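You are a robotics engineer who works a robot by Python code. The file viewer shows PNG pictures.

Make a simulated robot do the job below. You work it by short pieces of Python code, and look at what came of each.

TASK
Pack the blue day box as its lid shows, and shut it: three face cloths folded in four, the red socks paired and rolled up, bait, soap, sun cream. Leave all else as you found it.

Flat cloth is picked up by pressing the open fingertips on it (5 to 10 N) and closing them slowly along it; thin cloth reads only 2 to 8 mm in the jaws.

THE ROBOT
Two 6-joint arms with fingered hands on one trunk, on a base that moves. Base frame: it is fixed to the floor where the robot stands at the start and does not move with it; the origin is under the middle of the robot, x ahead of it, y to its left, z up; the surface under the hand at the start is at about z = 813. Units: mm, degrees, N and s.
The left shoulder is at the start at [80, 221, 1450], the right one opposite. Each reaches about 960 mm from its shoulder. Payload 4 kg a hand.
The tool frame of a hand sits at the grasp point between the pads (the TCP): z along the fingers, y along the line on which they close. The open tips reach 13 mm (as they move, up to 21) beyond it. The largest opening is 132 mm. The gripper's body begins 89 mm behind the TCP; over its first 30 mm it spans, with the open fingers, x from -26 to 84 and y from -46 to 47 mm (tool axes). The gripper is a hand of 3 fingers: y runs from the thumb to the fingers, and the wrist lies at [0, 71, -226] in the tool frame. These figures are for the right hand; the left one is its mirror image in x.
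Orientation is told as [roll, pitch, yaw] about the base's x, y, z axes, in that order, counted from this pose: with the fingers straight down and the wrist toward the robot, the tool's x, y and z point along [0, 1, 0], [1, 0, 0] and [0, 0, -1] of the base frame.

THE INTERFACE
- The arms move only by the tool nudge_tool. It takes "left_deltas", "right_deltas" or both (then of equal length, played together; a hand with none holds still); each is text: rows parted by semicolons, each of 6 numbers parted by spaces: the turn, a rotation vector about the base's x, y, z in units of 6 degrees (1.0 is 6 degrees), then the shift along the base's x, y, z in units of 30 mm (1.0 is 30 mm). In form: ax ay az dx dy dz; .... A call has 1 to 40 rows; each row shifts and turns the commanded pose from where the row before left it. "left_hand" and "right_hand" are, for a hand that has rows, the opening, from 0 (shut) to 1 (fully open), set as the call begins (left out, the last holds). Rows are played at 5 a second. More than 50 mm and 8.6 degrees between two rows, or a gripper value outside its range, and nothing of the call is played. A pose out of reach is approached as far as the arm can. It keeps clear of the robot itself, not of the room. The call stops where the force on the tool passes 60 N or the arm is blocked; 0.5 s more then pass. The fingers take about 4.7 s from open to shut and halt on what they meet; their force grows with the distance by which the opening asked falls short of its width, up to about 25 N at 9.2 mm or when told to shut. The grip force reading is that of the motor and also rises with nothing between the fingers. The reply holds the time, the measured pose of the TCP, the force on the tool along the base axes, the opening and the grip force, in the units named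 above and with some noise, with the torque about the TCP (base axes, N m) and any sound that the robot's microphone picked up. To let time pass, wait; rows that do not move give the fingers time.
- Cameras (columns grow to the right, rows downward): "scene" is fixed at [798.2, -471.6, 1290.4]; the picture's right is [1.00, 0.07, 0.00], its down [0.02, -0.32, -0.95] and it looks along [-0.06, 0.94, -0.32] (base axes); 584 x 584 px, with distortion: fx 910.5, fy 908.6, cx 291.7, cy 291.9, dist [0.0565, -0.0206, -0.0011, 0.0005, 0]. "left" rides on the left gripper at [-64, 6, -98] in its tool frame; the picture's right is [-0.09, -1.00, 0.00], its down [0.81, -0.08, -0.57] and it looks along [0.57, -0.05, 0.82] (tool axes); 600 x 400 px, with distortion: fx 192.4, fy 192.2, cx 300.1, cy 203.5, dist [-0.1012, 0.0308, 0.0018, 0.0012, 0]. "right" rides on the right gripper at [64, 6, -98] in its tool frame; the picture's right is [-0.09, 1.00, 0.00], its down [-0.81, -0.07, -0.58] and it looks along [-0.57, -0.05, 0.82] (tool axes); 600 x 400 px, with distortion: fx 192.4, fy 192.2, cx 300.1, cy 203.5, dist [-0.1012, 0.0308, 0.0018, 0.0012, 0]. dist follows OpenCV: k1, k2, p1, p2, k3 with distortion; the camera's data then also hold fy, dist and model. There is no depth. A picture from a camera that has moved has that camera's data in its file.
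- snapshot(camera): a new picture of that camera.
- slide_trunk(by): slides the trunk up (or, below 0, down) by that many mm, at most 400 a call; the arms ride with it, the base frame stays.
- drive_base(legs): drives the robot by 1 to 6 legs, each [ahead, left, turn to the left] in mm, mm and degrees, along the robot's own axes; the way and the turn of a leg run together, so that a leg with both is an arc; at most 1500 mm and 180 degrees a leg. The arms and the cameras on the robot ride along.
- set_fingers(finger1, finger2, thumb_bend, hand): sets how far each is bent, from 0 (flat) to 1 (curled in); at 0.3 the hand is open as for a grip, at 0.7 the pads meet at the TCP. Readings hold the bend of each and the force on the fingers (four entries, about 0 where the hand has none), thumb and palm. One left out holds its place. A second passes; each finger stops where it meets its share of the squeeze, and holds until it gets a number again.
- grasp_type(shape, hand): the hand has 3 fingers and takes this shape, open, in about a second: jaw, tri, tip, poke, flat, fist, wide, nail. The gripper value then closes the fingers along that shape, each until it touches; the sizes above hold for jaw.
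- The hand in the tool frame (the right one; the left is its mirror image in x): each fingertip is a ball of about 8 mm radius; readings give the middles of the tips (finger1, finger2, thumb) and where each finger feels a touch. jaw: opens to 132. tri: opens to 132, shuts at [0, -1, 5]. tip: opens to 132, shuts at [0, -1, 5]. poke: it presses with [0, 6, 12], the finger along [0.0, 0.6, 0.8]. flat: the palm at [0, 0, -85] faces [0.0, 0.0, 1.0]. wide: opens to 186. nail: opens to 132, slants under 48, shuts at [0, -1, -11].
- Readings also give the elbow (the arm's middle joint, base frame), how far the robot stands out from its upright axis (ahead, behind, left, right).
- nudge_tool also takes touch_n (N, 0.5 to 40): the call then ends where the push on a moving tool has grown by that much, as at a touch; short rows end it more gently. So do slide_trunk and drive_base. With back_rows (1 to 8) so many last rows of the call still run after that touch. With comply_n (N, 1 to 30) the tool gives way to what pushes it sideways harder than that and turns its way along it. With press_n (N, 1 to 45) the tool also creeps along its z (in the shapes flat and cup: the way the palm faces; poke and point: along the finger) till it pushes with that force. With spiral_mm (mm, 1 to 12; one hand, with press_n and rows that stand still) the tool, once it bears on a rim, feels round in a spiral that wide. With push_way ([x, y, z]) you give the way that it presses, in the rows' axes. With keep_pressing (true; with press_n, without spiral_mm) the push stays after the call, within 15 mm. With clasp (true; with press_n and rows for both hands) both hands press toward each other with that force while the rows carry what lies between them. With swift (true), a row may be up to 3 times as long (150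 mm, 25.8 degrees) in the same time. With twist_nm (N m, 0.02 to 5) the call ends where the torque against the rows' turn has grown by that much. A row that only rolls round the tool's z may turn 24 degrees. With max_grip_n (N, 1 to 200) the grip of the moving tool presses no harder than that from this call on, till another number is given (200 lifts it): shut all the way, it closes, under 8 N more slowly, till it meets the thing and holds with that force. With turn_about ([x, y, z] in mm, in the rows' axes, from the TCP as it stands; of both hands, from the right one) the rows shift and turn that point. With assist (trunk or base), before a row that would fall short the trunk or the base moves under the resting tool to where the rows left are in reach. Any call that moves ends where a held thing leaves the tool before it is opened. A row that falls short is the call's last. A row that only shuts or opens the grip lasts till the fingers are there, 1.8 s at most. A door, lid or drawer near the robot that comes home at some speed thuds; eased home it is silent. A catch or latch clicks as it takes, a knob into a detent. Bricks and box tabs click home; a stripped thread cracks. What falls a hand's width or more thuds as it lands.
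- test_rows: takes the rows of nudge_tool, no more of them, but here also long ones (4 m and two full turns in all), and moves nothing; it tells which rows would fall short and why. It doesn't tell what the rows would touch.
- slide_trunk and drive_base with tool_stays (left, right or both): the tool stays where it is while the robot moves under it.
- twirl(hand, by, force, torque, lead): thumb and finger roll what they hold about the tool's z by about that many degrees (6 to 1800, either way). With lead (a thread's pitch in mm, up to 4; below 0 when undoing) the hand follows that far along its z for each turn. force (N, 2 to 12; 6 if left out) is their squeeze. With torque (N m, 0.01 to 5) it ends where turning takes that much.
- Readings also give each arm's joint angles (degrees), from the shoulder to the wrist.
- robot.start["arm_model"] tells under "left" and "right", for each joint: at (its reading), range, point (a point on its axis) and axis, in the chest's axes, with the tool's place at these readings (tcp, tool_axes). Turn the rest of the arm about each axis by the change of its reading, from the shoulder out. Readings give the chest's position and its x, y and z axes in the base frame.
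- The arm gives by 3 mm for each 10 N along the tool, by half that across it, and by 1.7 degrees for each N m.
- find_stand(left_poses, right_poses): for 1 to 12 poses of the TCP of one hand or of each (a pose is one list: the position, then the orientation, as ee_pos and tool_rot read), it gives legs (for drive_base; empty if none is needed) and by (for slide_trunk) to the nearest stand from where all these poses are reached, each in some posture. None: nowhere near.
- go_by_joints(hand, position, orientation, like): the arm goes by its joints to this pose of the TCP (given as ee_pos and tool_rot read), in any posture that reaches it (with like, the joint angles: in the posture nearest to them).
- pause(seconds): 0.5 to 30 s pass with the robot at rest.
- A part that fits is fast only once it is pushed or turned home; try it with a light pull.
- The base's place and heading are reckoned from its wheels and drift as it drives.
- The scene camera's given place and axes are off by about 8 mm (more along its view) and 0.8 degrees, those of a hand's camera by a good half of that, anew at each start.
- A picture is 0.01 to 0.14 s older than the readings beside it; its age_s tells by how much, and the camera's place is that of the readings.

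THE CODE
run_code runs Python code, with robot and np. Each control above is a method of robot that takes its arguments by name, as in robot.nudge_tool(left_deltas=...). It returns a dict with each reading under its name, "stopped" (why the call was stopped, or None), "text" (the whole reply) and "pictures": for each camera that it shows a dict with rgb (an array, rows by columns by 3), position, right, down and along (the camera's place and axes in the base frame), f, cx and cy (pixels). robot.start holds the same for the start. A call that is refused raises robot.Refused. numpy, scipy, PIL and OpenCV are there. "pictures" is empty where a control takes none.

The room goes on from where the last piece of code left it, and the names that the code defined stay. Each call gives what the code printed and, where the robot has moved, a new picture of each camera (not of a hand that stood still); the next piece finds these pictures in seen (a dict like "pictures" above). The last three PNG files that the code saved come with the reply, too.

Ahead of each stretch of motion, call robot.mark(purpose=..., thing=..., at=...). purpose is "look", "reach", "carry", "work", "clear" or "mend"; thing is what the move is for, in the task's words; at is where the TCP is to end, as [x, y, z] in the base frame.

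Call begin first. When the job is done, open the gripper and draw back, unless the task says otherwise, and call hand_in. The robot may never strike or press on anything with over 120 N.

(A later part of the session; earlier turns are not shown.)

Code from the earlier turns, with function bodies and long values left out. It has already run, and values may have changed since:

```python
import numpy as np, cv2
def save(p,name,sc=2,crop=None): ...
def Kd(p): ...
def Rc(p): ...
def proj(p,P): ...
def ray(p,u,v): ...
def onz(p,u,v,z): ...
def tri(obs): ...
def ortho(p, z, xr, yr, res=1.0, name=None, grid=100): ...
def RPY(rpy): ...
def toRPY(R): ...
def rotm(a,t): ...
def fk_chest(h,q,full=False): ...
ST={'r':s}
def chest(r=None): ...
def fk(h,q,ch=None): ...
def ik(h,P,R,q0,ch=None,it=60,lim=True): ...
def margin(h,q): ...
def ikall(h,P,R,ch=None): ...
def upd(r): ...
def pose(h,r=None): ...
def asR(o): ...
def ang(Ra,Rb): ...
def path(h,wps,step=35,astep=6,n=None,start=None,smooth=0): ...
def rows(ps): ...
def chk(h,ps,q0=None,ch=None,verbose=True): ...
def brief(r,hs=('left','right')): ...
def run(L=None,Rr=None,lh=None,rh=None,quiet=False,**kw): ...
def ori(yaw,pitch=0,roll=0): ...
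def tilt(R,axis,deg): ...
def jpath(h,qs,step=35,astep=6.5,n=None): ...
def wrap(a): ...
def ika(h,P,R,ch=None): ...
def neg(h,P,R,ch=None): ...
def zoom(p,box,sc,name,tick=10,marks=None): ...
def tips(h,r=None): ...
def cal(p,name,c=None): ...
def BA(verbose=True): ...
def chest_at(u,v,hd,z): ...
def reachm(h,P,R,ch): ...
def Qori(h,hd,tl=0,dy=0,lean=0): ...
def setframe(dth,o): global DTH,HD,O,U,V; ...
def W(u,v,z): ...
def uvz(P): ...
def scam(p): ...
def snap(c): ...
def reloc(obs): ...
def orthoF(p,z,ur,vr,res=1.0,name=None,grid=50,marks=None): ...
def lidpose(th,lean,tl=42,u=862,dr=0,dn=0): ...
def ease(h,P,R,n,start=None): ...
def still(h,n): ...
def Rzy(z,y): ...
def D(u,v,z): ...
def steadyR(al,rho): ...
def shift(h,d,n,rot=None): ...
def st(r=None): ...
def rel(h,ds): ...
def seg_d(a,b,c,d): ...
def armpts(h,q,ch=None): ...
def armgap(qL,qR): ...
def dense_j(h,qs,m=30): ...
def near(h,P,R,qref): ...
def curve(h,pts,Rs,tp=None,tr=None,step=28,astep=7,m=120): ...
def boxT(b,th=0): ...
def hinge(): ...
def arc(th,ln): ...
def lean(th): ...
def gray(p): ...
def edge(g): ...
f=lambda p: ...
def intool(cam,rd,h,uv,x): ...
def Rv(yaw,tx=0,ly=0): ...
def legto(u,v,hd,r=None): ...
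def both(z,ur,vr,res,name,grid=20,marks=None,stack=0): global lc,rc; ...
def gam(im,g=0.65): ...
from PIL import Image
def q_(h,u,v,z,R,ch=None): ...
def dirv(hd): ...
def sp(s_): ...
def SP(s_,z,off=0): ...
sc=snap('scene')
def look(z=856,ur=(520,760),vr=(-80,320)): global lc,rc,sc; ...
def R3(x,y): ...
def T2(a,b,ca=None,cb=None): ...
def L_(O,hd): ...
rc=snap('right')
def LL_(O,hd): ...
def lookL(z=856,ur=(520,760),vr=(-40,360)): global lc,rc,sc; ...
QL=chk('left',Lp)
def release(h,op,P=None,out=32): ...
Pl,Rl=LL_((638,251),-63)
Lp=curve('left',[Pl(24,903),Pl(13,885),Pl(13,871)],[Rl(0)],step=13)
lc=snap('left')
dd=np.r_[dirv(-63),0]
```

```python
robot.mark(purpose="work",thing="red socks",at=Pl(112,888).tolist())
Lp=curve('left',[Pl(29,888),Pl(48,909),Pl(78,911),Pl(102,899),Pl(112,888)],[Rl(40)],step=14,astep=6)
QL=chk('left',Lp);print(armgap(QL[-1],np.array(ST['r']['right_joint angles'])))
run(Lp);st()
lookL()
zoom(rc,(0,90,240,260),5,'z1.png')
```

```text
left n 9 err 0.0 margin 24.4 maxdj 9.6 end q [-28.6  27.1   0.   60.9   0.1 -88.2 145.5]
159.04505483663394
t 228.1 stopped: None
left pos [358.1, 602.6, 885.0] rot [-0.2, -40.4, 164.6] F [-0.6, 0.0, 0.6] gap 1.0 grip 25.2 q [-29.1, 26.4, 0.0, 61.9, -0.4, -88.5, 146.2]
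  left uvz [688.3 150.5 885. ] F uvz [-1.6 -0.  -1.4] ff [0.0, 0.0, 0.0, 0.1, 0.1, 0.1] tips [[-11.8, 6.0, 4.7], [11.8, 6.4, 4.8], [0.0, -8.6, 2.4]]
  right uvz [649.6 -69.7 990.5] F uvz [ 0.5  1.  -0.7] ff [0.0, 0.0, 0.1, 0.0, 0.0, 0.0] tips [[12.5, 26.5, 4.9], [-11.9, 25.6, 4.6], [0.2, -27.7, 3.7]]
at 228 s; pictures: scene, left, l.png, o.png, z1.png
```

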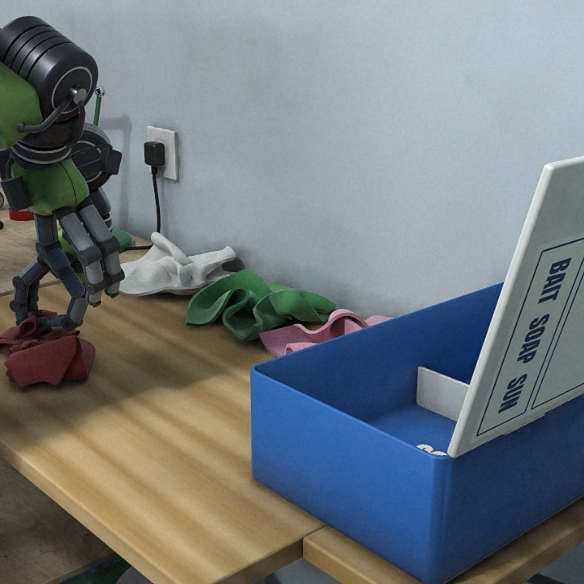

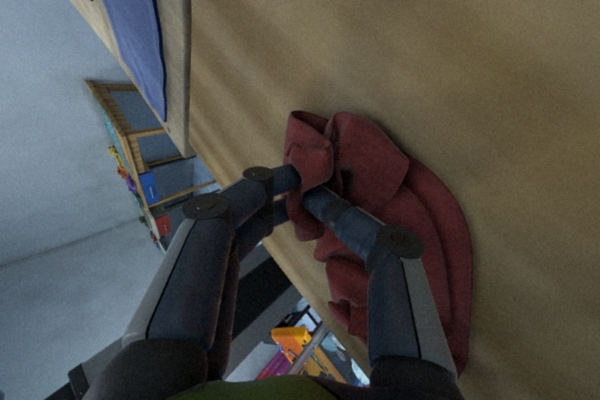

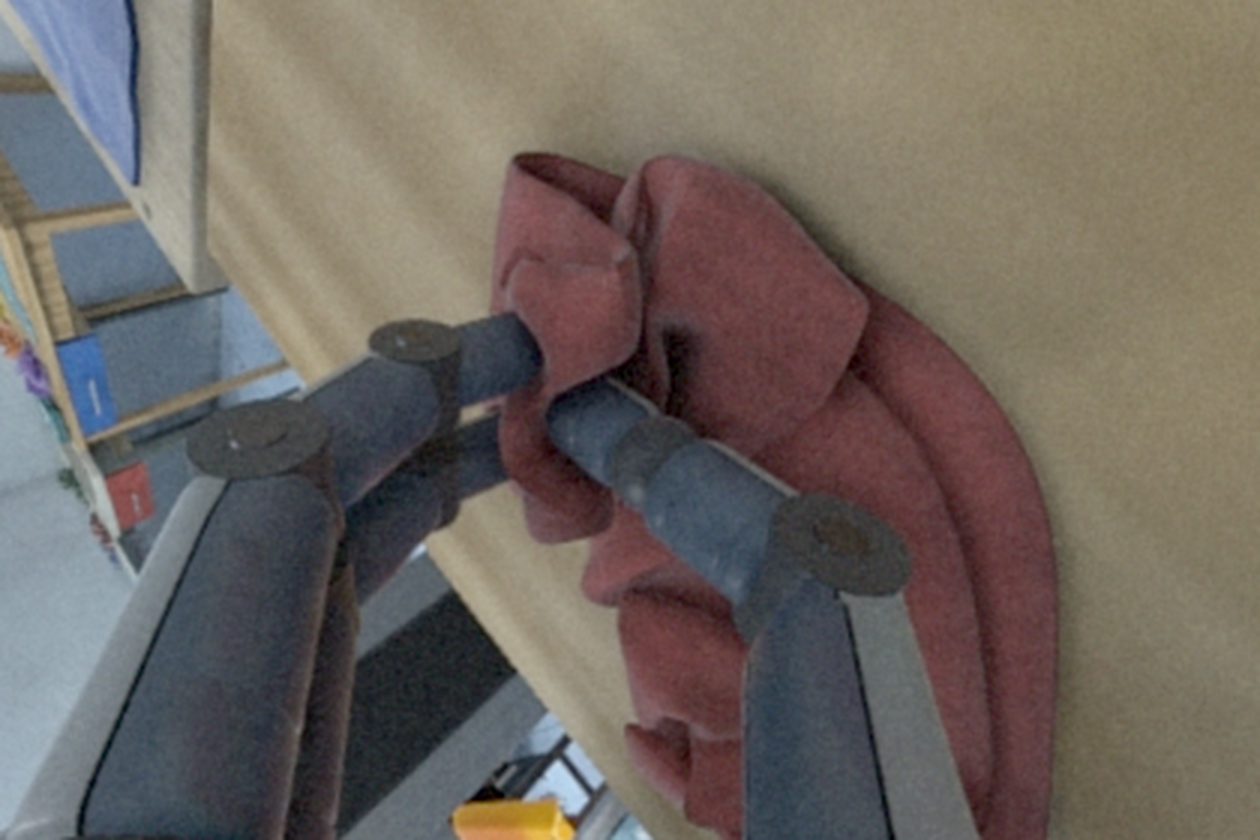

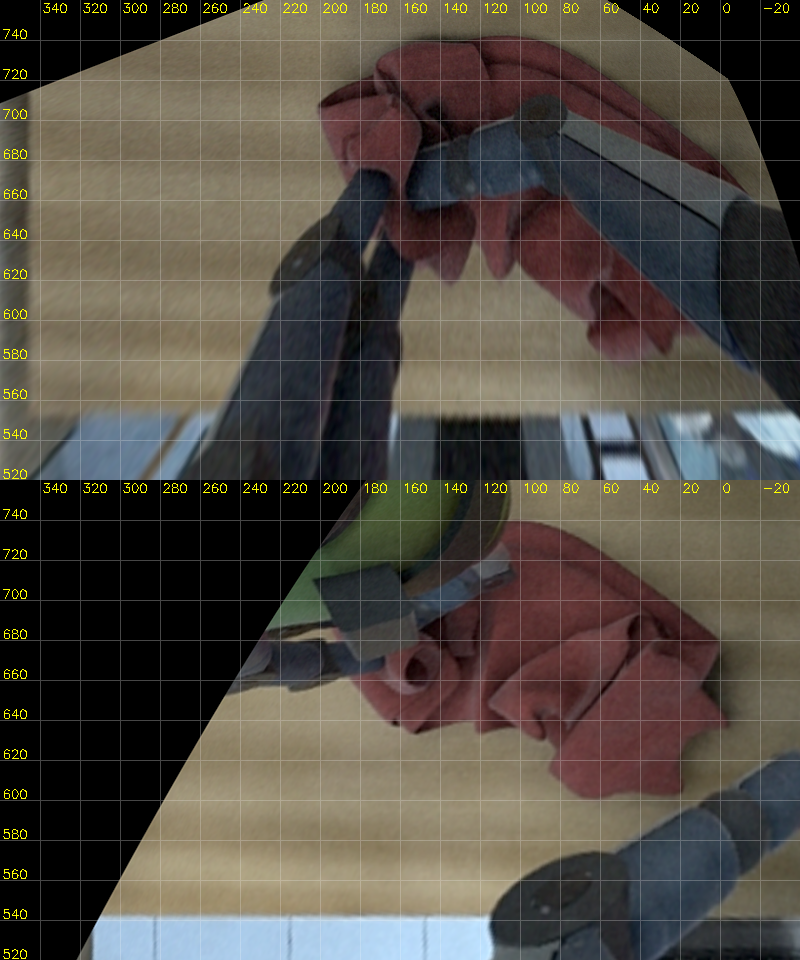

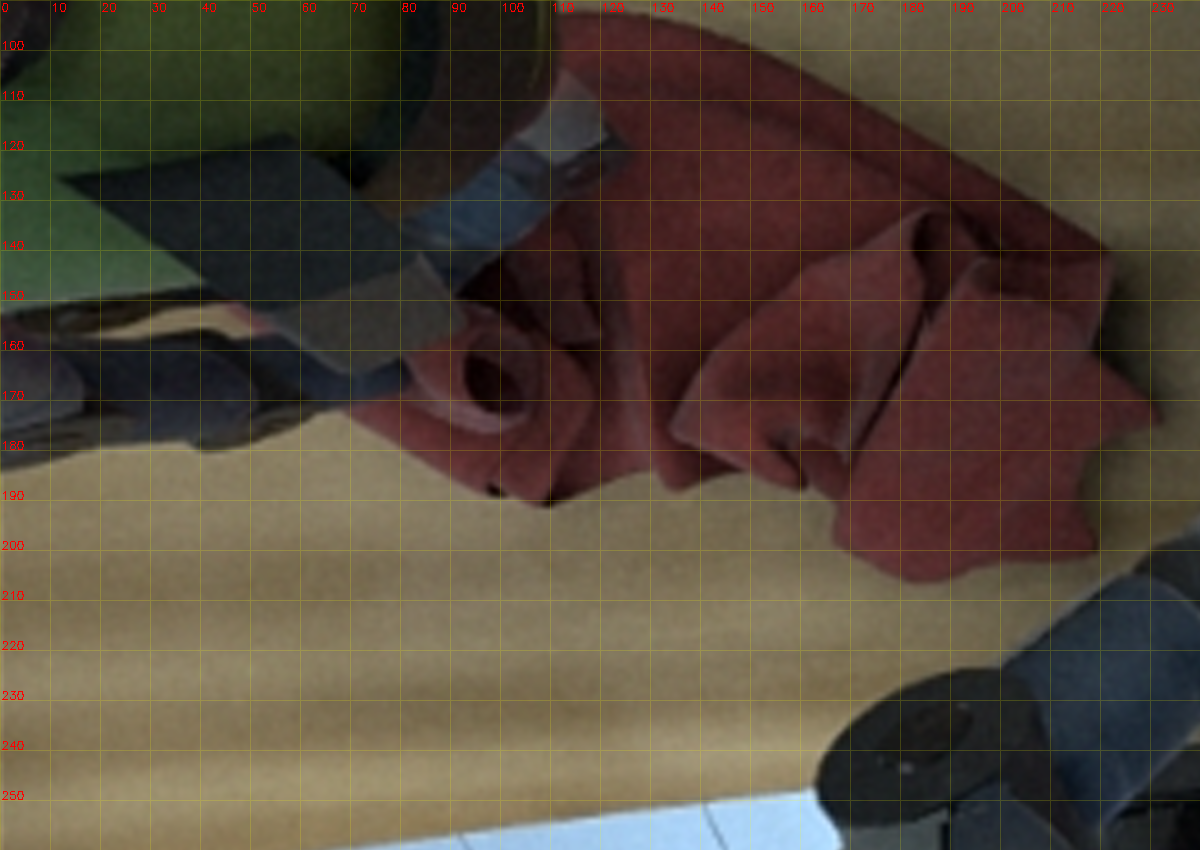

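```python
def jawpose(Pf,Rf,jaw,s_,z,ly,g,o=0):
    """TCP pose that puts the finger ('f') or thumb ('t') ball centre at (s,z)"""
    Rx=Rf(ly);loc=np.array([0,g/2+7.0,5.0]) if jaw=='f' else np.array([0,-(g/2+9.3),3.7])
    return (Pf(s_,z,o)-Rx@loc,Rx)
def sz(h,Pf):
    o0=Pf(0,0);e=Pf(1,0)-o0
    return [(round(float((t-o0)@e),1),round(float(t[2]),1)) for t in tips(h)]
print(sz('left',Pl))
ps=[pose('left')]+[jawpose(Pl,Rl,'f',104,z_,ly_,0) for z_,ly_ in zip(np.linspace(885,869,9)[1:],np.linspace(40,-20,9)[1:])]
run(ps,quiet=True);print(sz('left',Pl))
ps=[ps[-1]]+[jawpose(Pl,Rl,'f',104,869,ly_,g_) for ly_,g_ in zip((-24,-29,-34,-38,-40,-40),(6,12,17,23,28,30))]
run(ps,lh=30/132);print(sz('left',Pl));st()
lookL()
zoom(rc,(0,90,240,260),5,'z1.png')
```

```text
[(104.7, 885.3), (104.4, 885.5), (117.3, 877.6)]
[(106.4, 871.2), (105.4, 871.1), (118.9, 878.9)]
t 232.5 stopped: None
left pos [362.3, 603.6, 888.0] rot [-0.3, 39.8, 164.3] F [0.1, 2.7, 6.2] gap 32.8 grip 0.0 q [-1.2, -4.3, 0.0, 87.7, 82.0, -61.0, 87.8]
[(99.1, 867.5), (100.6, 868.4), (137.0, 899.8)]
  left uvz [691.9 148.1 888. ] F uvz [0.8 1.3 4.2] ff [0.1, 0.1, 0.0, 0.0, 0.1, 0.0] tips [[-11.4, 26.2, 4.9], [11.5, 24.5, 5.0], [0.4, -23.6, 4.3]]
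  right uvz [649.8 -69.1 990.4] F uvz [ 0.5  0.6 -0.7] ff [0.0, 0.0, 0.0, 0.0, 0.0, 0.0] tips [[12.5, 26.5, 4.9], [-11.9, 25.6, 4.6], [0.2, -27.7, 3.7]]
at 233 s; pictures: scene, left, l.png, o.png, z1.png
```

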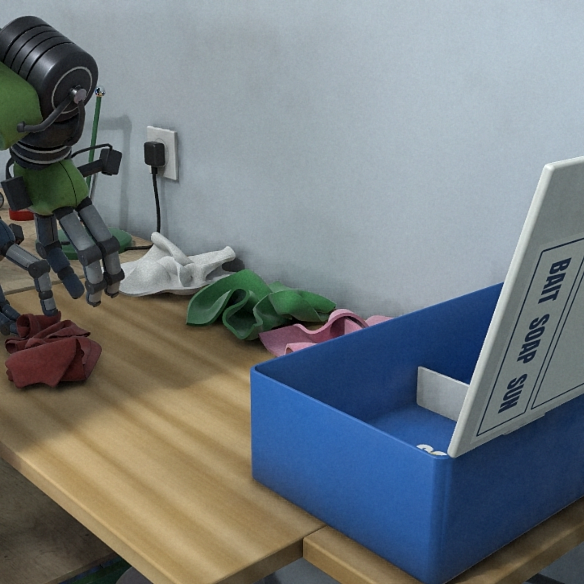

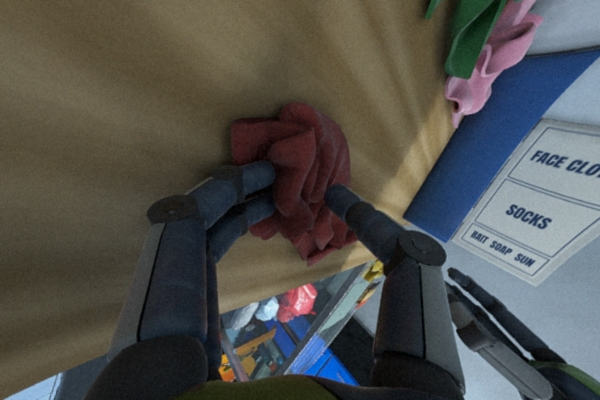

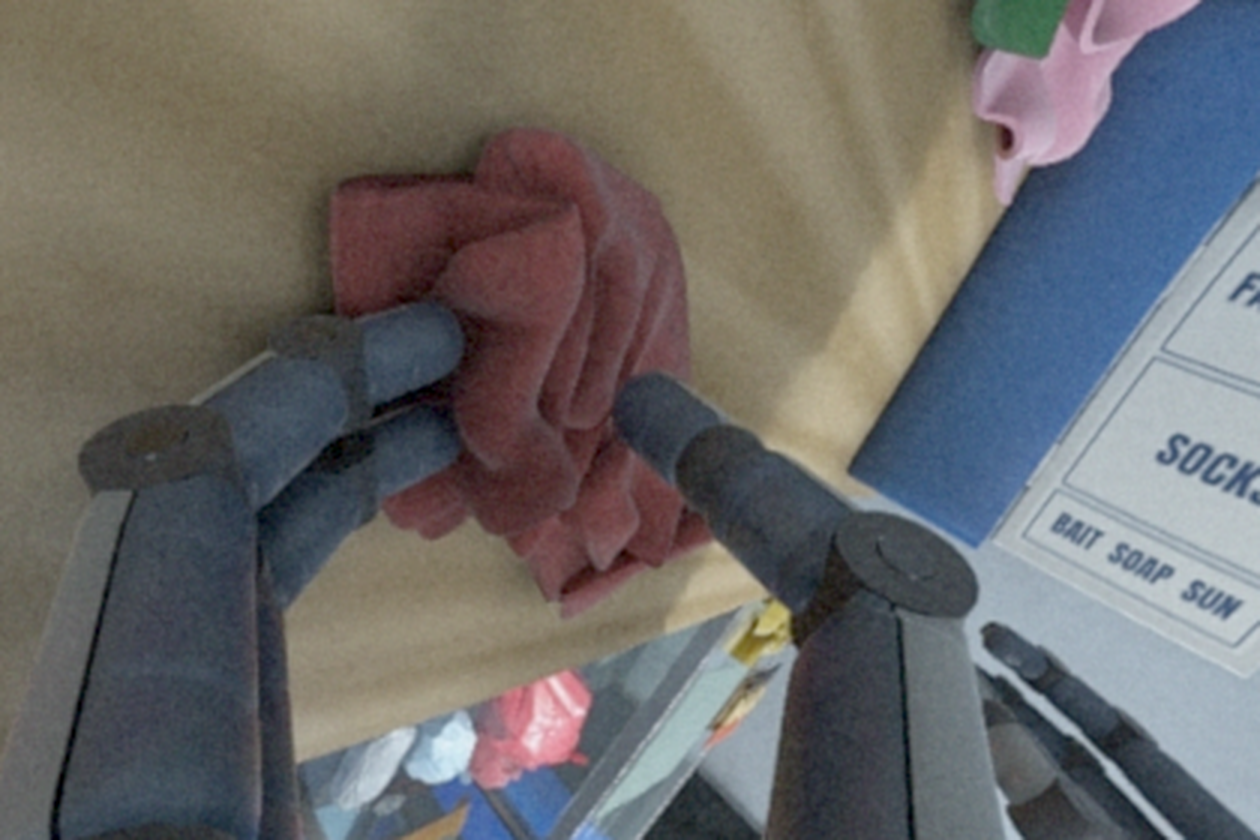

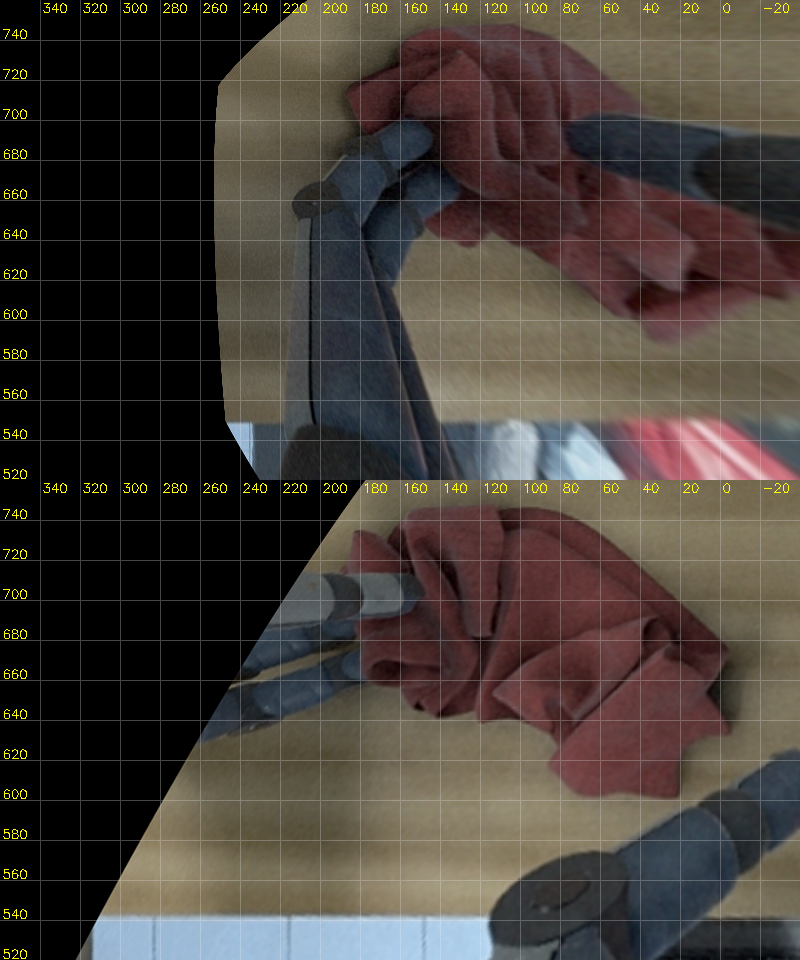

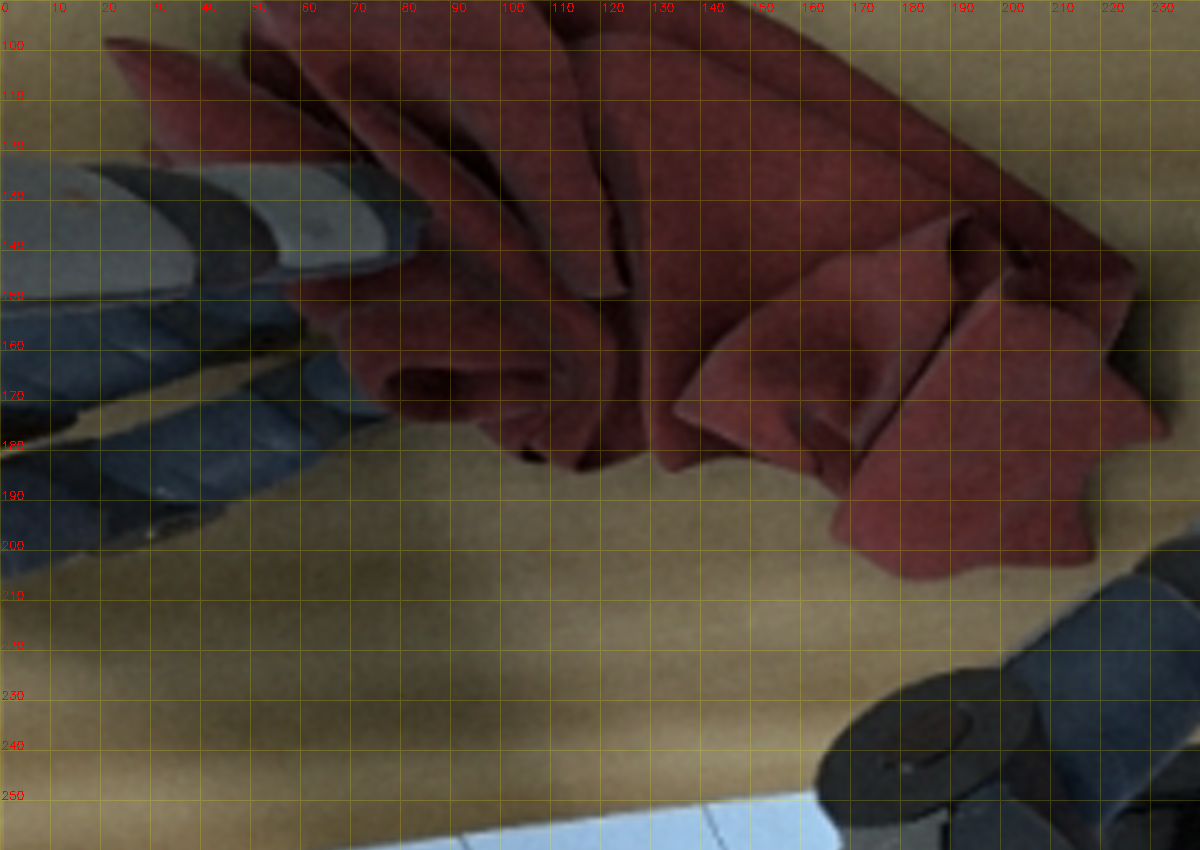

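```python
ps=[pose('left')]+[jawpose(Pl,Rl,'f',101,868,ly_,g_) for ly_,g_ in zip((-37,-31,-24,-16,-8,-2),(28,23,17,12,7,6))]
run(ps,lh=6/132,quiet=True);print(sz('left',Pl));st()
lc=snap('left');Image.fromarray(gam(lc['rgb'][60:340,120:540])).resize((840,560),Image.LANCZOS).save('l0.png')
ts_,tz_=sz('left',Pl)[2]
ps=[pose('left')]+[jawpose(Pl,Rl,'t',ts_,z_,ly_,6) for ly_,z_ in zip((6,14,22,28),(868.5,868,867,867))]
run(ps,quiet=True);print(sz('left',Pl));st()
ps=[ps[-1]]+[jawpose(Pl,Rl,'t',ts_,867,ly_,g_) for ly_,g_ in zip((28,28,26,22,16,10,4,-2,-5),(11,17,22,28,33,36,36,36,36))]
run(ps,lh=36/132);print(sz('left',Pl));st()
lookL()
```

```text
[(105.9, 870.5), (104.5, 868.6), (121.4, 872.3)]
  left uvz [688.7 150.1 873.2] F uvz [-0.2 -0.9  3.8] ff [0.0, 0.0, 0.1, 0.0, 0.0, 0.1] tips [[-12.4, 7.1, 2.4], [11.1, 8.6, 4.3], [0.3, -8.4, 1.2]]
  right uvz [649.9 -69.7 990.4] F uvz [ 0.6  0.5 -0.7] ff [0.0, 0.0, 0.0, 0.0, 0.0, 0.1] tips [[12.5, 26.5, 4.9], [-11.9, 25.6, 4.6], [0.2, -27.7, 3.7]]
[(101.4, 876.3), (100.4, 875.7), (119.2, 868.3)]
  left uvz [689.  150.6 876.1] F uvz [-1.1 -0.6  1.1] ff [0.0, 0.1, 0.0, 0.0, 0.1, 0.0] tips [[-12.6, 10.0, 5.0], [12.1, 10.5, 6.1], [0.4, -9.5, 3.8]]
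  right uvz [649.8 -70.  990.4] F uvz [0.6 0.3 0.1] ff [0.1, 0.1, 0.0, 0.1, 0.0, 0.1] tips [[12.5, 26.5, 4.9], [-11.9, 25.6, 4.6], [0.2, -27.7, 3.7]]
t 239.0 stopped: None
left pos [340.2, 608.9, 869.9] rot [0.2, 5.3, 164.0] F [-0.2, 0.9, 7.8] gap 35.2 grip 0.1 q [-12.0, 1.8, 0.0, 93.2, 37.0, -67.7, 122.7]
[(68.5, 862.9), (67.9, 863.4), (121.6, 867.9)]
  left uvz [680.8 167.9 869.9] F uvz [-0.7  0.3  5.8] ff [0.1, 0.1, 0.1, 0.0, 0.1, 0.0] tips [[-12.1, 25.5, 4.6], [11.1, 26.0, 4.2], [-0.1, -27.9, 4.6]]
  right uvz [649.7 -69.6 990.4] F uvz [0.9 0.2 0.4] ff [0.0, 0.0, 0.0, 0.1, 0.1, 0.0] tips [[12.5, 26.5, 4.9], [-11.9, 25.6, 4.6], [0.2, -27.7, 3.7]]
at 239 s; pictures: scene, left, l0.png, l.png, o.png
```

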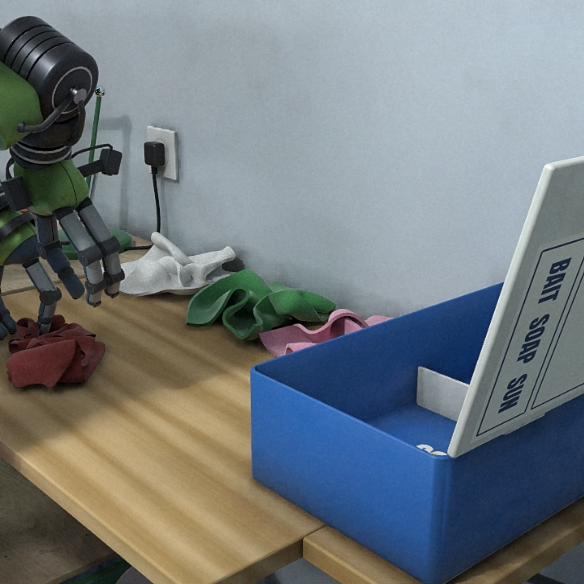

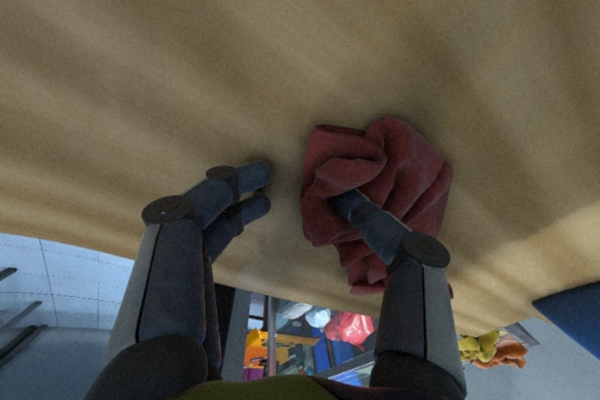

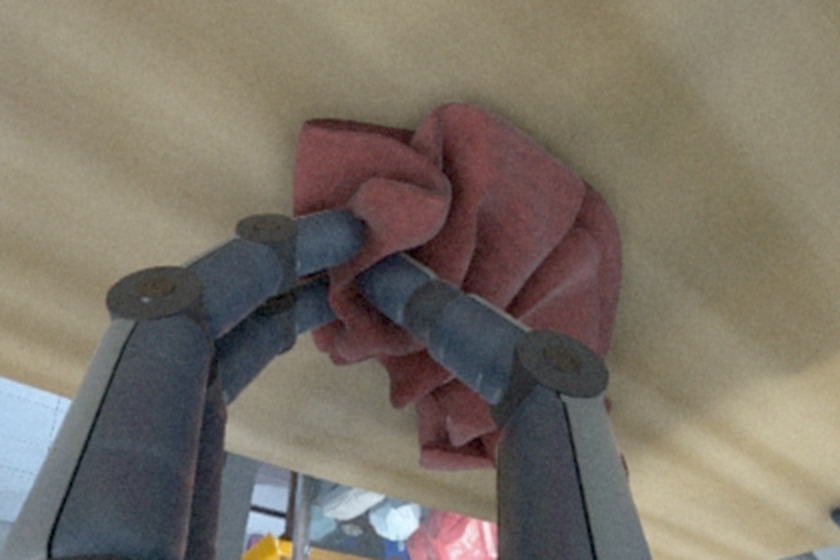

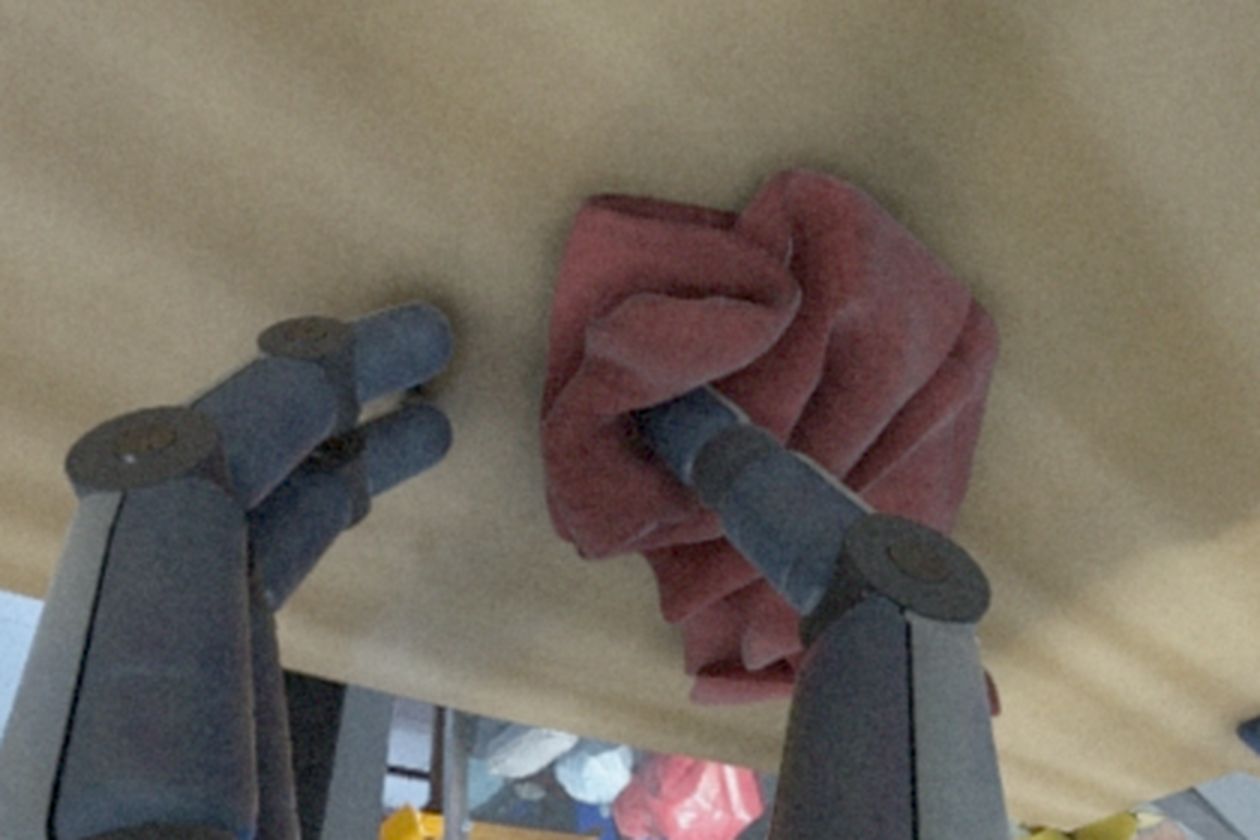

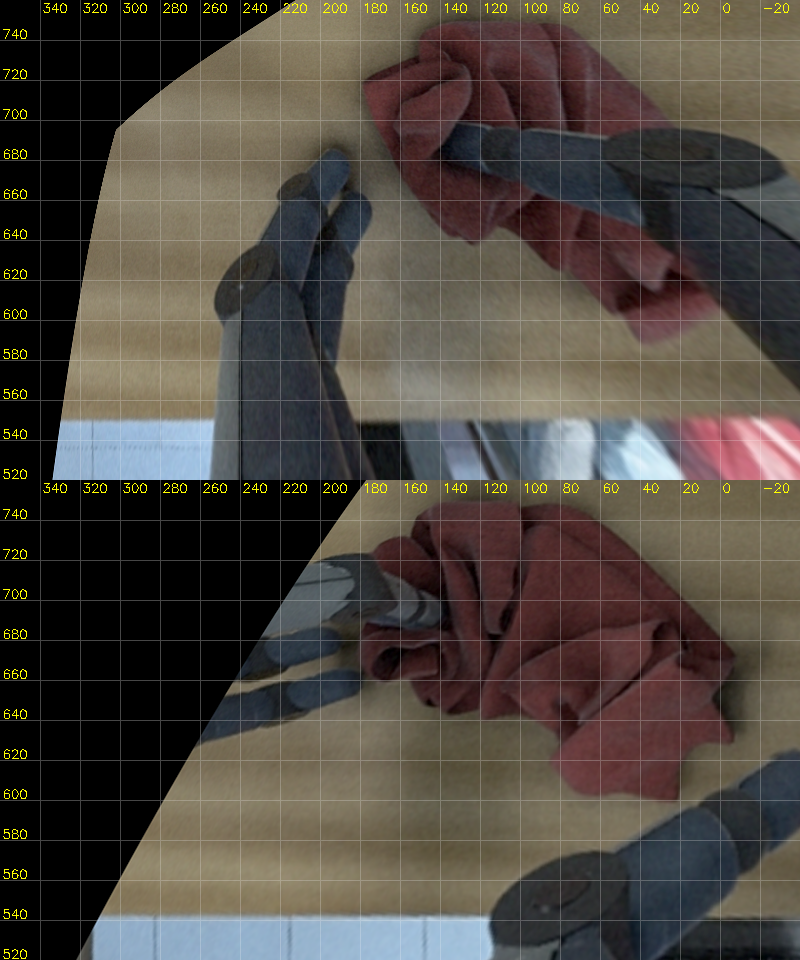

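```python
dd=np.r_[dirv(-63),0]
run(rel('left',[tuple(dd*k) for k in (1,3.5,6,9,12,14,16,17,17)]),lh=0,press_n=10);print(sz('left',Pl));st()
lc=snap('left');Image.fromarray(gam(lc['rgb'][60:340,120:540])).resize((840,560),Image.LANCZOS).save('l0.png')
Lp=curve('left',[W(688,140,930),W(680,90,1060),W(680,60,1175)],[Rv(110,-15),Rv(90,-40)],tr=[0,0.35,1],step=30)
QL=chk('left',Lp);qR=np.array(ST['r']['right_joint angles'])
print([round(margin('left',q)) for q in QL],[round(armgap(q,qR)) for q in QL])
```

```text
t 241.5 stopped: None
left pos [355.7, 604.7, 868.5] rot [0.2, 5.1, 164.0] F [-1.1, 1.8, 7.5] gap 7.0 grip 25.5 q [-13.9, 3.4, 0.0, 91.1, 36.1, -66.3, 124.2]
[(107.8, 864.3), (107.3, 864.0), (124.1, 868.1)]
  left uvz [688.2 153.7 868.5] F uvz [-0.6  1.6  5.5] ff [0.1, 0.0, 0.1, 0.0, 0.1, 0.1] tips [[-11.9, 2.1, 4.0], [11.8, 2.5, 4.3], [0.0, -14.5, 1.7]]
  right uvz [649.9 -69.5 990.5] F uvz [1.1 0.4 0.4] ff [0.1, 0.1, 0.1, 0.0, 0.1, 0.0] tips [[12.5, 26.5, 4.9], [-11.9, 25.6, 4.6], [0.2, -27.7, 3.7]]
left n 11 err 0.0 margin 16.2 maxdj 5.9 end q [-35.1   9.7   0.  130.8  14.2 -87.8 116.5]
[48, 46, 44, 41, 37, 33, 30, 27, 24, 21, 18, 16] [235, 220, 204, 186, 168, 155, 147, 141, 138, 137, 140, 146]
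at 242 s; pictures: scene, left, l0.png
```

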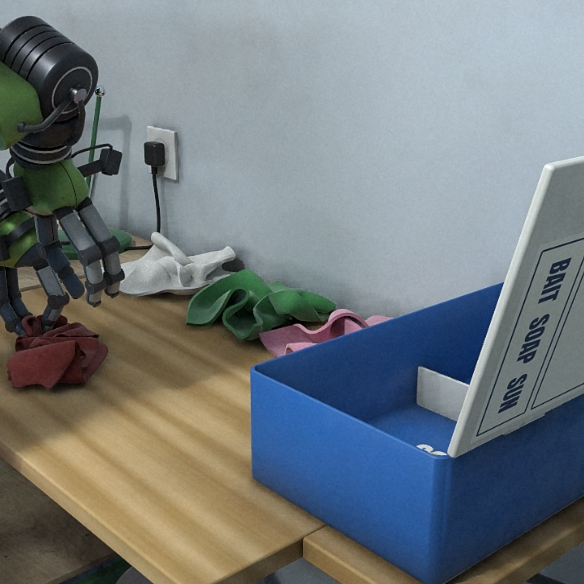

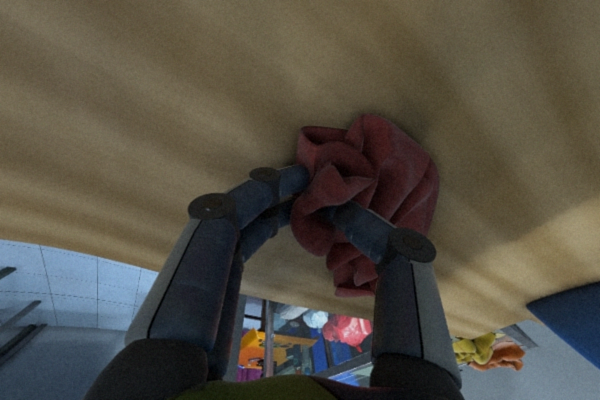

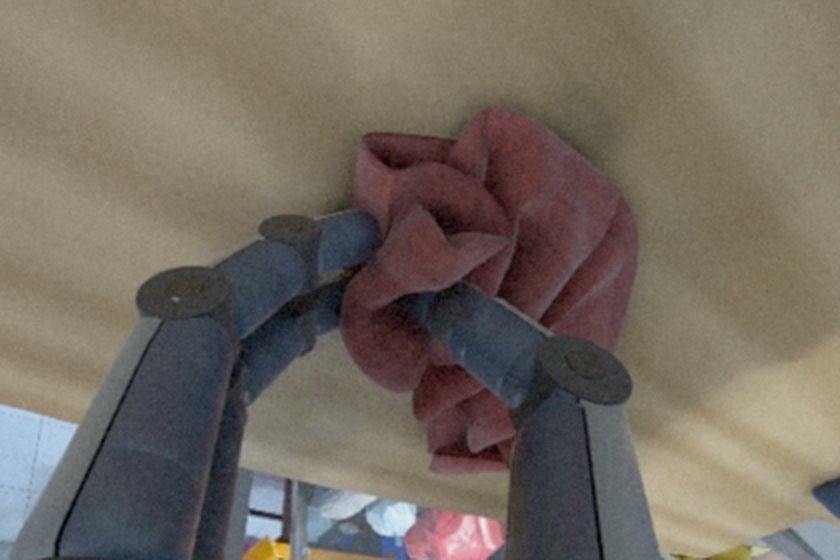

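```python
robot.mark(purpose="work",thing="red socks",at=W(684,110,985).tolist())
Lp=curve('left',[W(688,142,915),W(684,110,985)],[Rv(105,-18)],step=22)
Rp=ease('right',W(660,-160,985),Rv(-100,22,-35),len(Lp)-1)
chk('left',Lp);chk('right',Rp)
run(Lp,Rp);st()
sc=snap('scene');zoom(sc,(0,220,160,420),5,'z1.png')
rc=snap('right');zoom(rc,(60,60,360,260),4,'z2.png')
```

```text
left n 6 err 0.0 margin 36.7 maxdj 4.3 end q [-26.2   3.    0.  110.3  20.  -74.8 126. ]
right n 6 err 0.0 margin 4.3 maxdj 13.7 end q [  34.8    1.7    0.    98.2   78.7 -110.7   72.9]
Traceback (most recent call last):
  File "code122", line 5, in <module>
    run(Lp,Rp);st()
    ~~~^^^^^^^
  File "code4", line 47, in run
    r=upd(robot.nudge_tool(**kw))
          ~~~~~~~~~~~~~~~~^^^^^^
Refused: row 1 steps farther than a row can; nothing moved
at 242 s; pictures: scene
```

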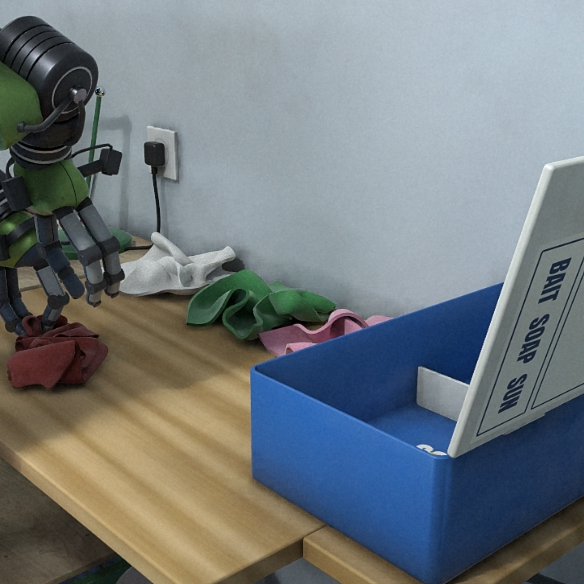

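```python
Lp=curve('left',[W(688,142,915),W(684,110,985)],[Rv(105,-18)],step=20)
Rp=path('right',[(W(590,-140,1000),Rv(-115,32,-28))],n=len(Lp)-1)
chk('left',Lp);chk('right',Rp)
run(Lp,Rp);st()
sc=snap('scene');zoom(sc,(0,220,160,420),5,'z1.png')
rc=snap('right');zoom(rc,(60,60,360,260),4,'z2.png')
```

```text
left n 7 err 0.0 margin 36.7 maxdj 3.7 end q [-26.2   3.    0.  110.3  20.  -74.8 126. ]
right n 7 err 0.0 margin 10.0 maxdj 6.5 end q [ 37.6 -22.2   0.  123.8  71.8 -94.1  67. ]
t 244.4 stopped: None
left pos [384.6, 571.3, 982.8] rot [-17.8, 0.1, 152.1] F [0.4, 0.7, 2.2] gap 6.0 grip 24.9 q [-26.4, 2.4, 0.0, 110.9, 20.0, -74.7, 126.2]
right pos [505.3, 332.9, 999.9] rot [35.1, 23.2, -51.9] F [-1.4, -2.0, -0.2] gap 35.2 grip 0.1 q [38.3, -22.4, 0.0, 124.3, 71.8, -95.0, 66.8]
  left uvz [683.3 109.8 982.8] F uvz [-0.4 -0.3  0.2] ff [0.0, 0.1, 0.0, 0.1, 0.0, 0.1] tips [[-11.9, 2.1, 4.0], [11.8, 2.5, 4.3], [-0.2, -13.7, 2.0]]
  right uvz [ 590.3 -140.7  999.9] F uvz [-2.2  0.7 -1. ] ff [0.0, 0.0, 0.0, 0.0, 0.0, 0.0] tips [[12.5, 26.5, 4.9], [-11.9, 25.6, 4.6], [0.2, -27.7, 3.7]]
at 244 s; pictures: scene, right, left, z1.png, z2.png
```

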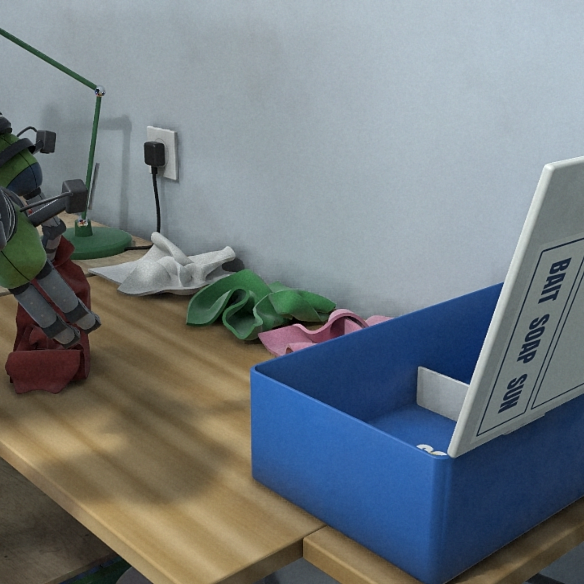

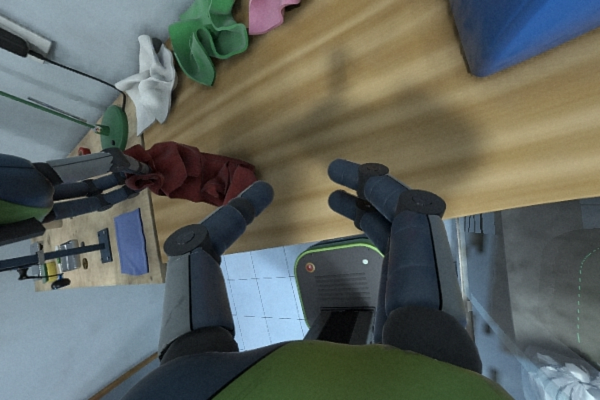

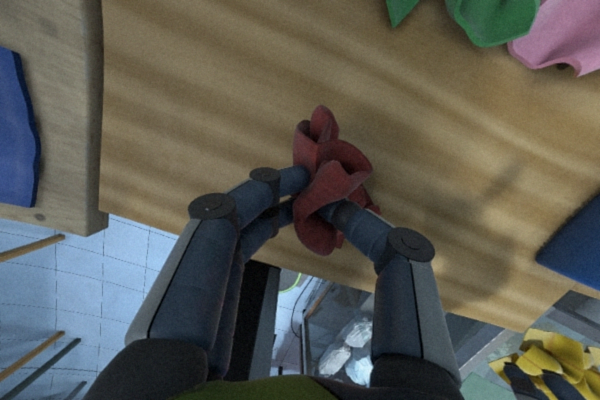

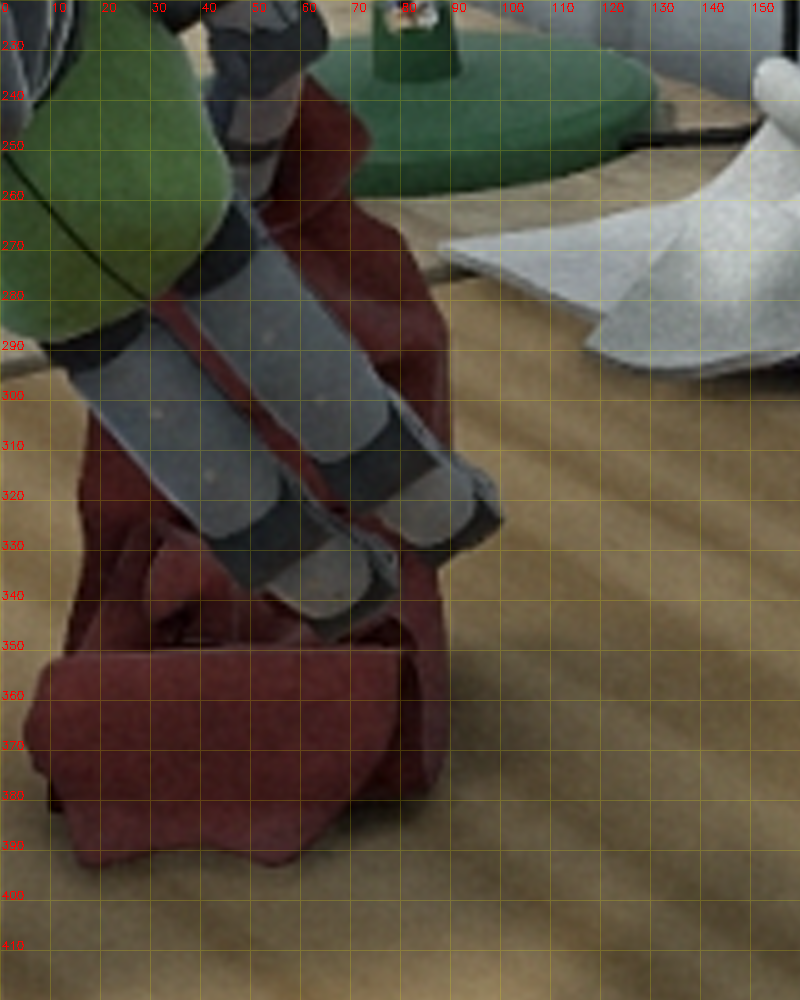

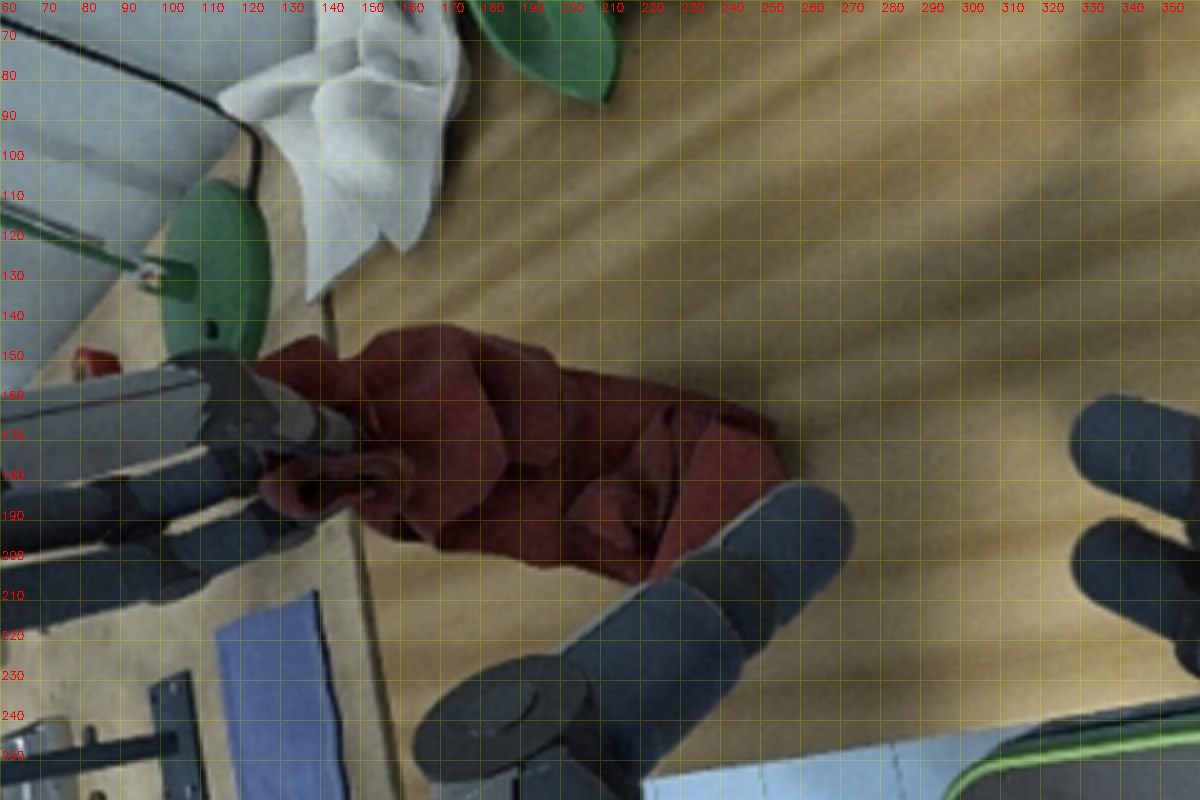

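```python
robot.mark(purpose="work",thing="red socks",at=W(670,45,1180).tolist())
Lp=curve('left',[W(675,65,1080),W(670,45,1180)],[Rv(90,-40)],step=28)
QL=chk('left',Lp);qR=np.array(ST['r']['right_joint angles']);print([round(armgap(q,qR)) for q in QL])
run(Lp);st()
sc=snap('scene');zoom(sc,(0,20,200,420),3,'z1.png',tick=20)
rc=snap('right');zoom(rc,(0,60,300,260),4,'z2.png')
```

```text
left n 8 err 0.0 margin 16.1 maxdj 2.9 end q [-38.   10.4   0.  130.9  11.9 -88.3 118.5]
[262, 252, 244, 239, 238, 241, 247, 257, 268]
t 246.6 stopped: None
left pos [423.2, 517.3, 1180.3] rot [-39.9, -0.3, 137.4] F [0.5, 0.8, 2.6] gap 6.0 grip 24.9 q [-38.8, 10.3, 0.0, 131.6, 10.9, -88.9, 119.0]
  left uvz [ 669.9   44.8 1180.3] F uvz [-0.3 -0.3  0.6] ff [0.0, 0.0, 0.0, 0.1, 0.1, 0.0] tips [[-11.9, 2.1, 4.0], [11.8, 0.6, 3.7], [-0.2, -13.7, 2.0]]
  right uvz [ 590.3 -140.9  999.8] F uvz [-2.2  0.8 -1.2] ff [0.0, 0.0, 0.0, 0.0, 0.0, 0.0] tips [[12.5, 26.5, 4.9], [-11.9, 25.6, 4.6], [0.2, -27.7, 3.7]]
at 248 s; pictures: scene, left, z1.png, z2.png
```

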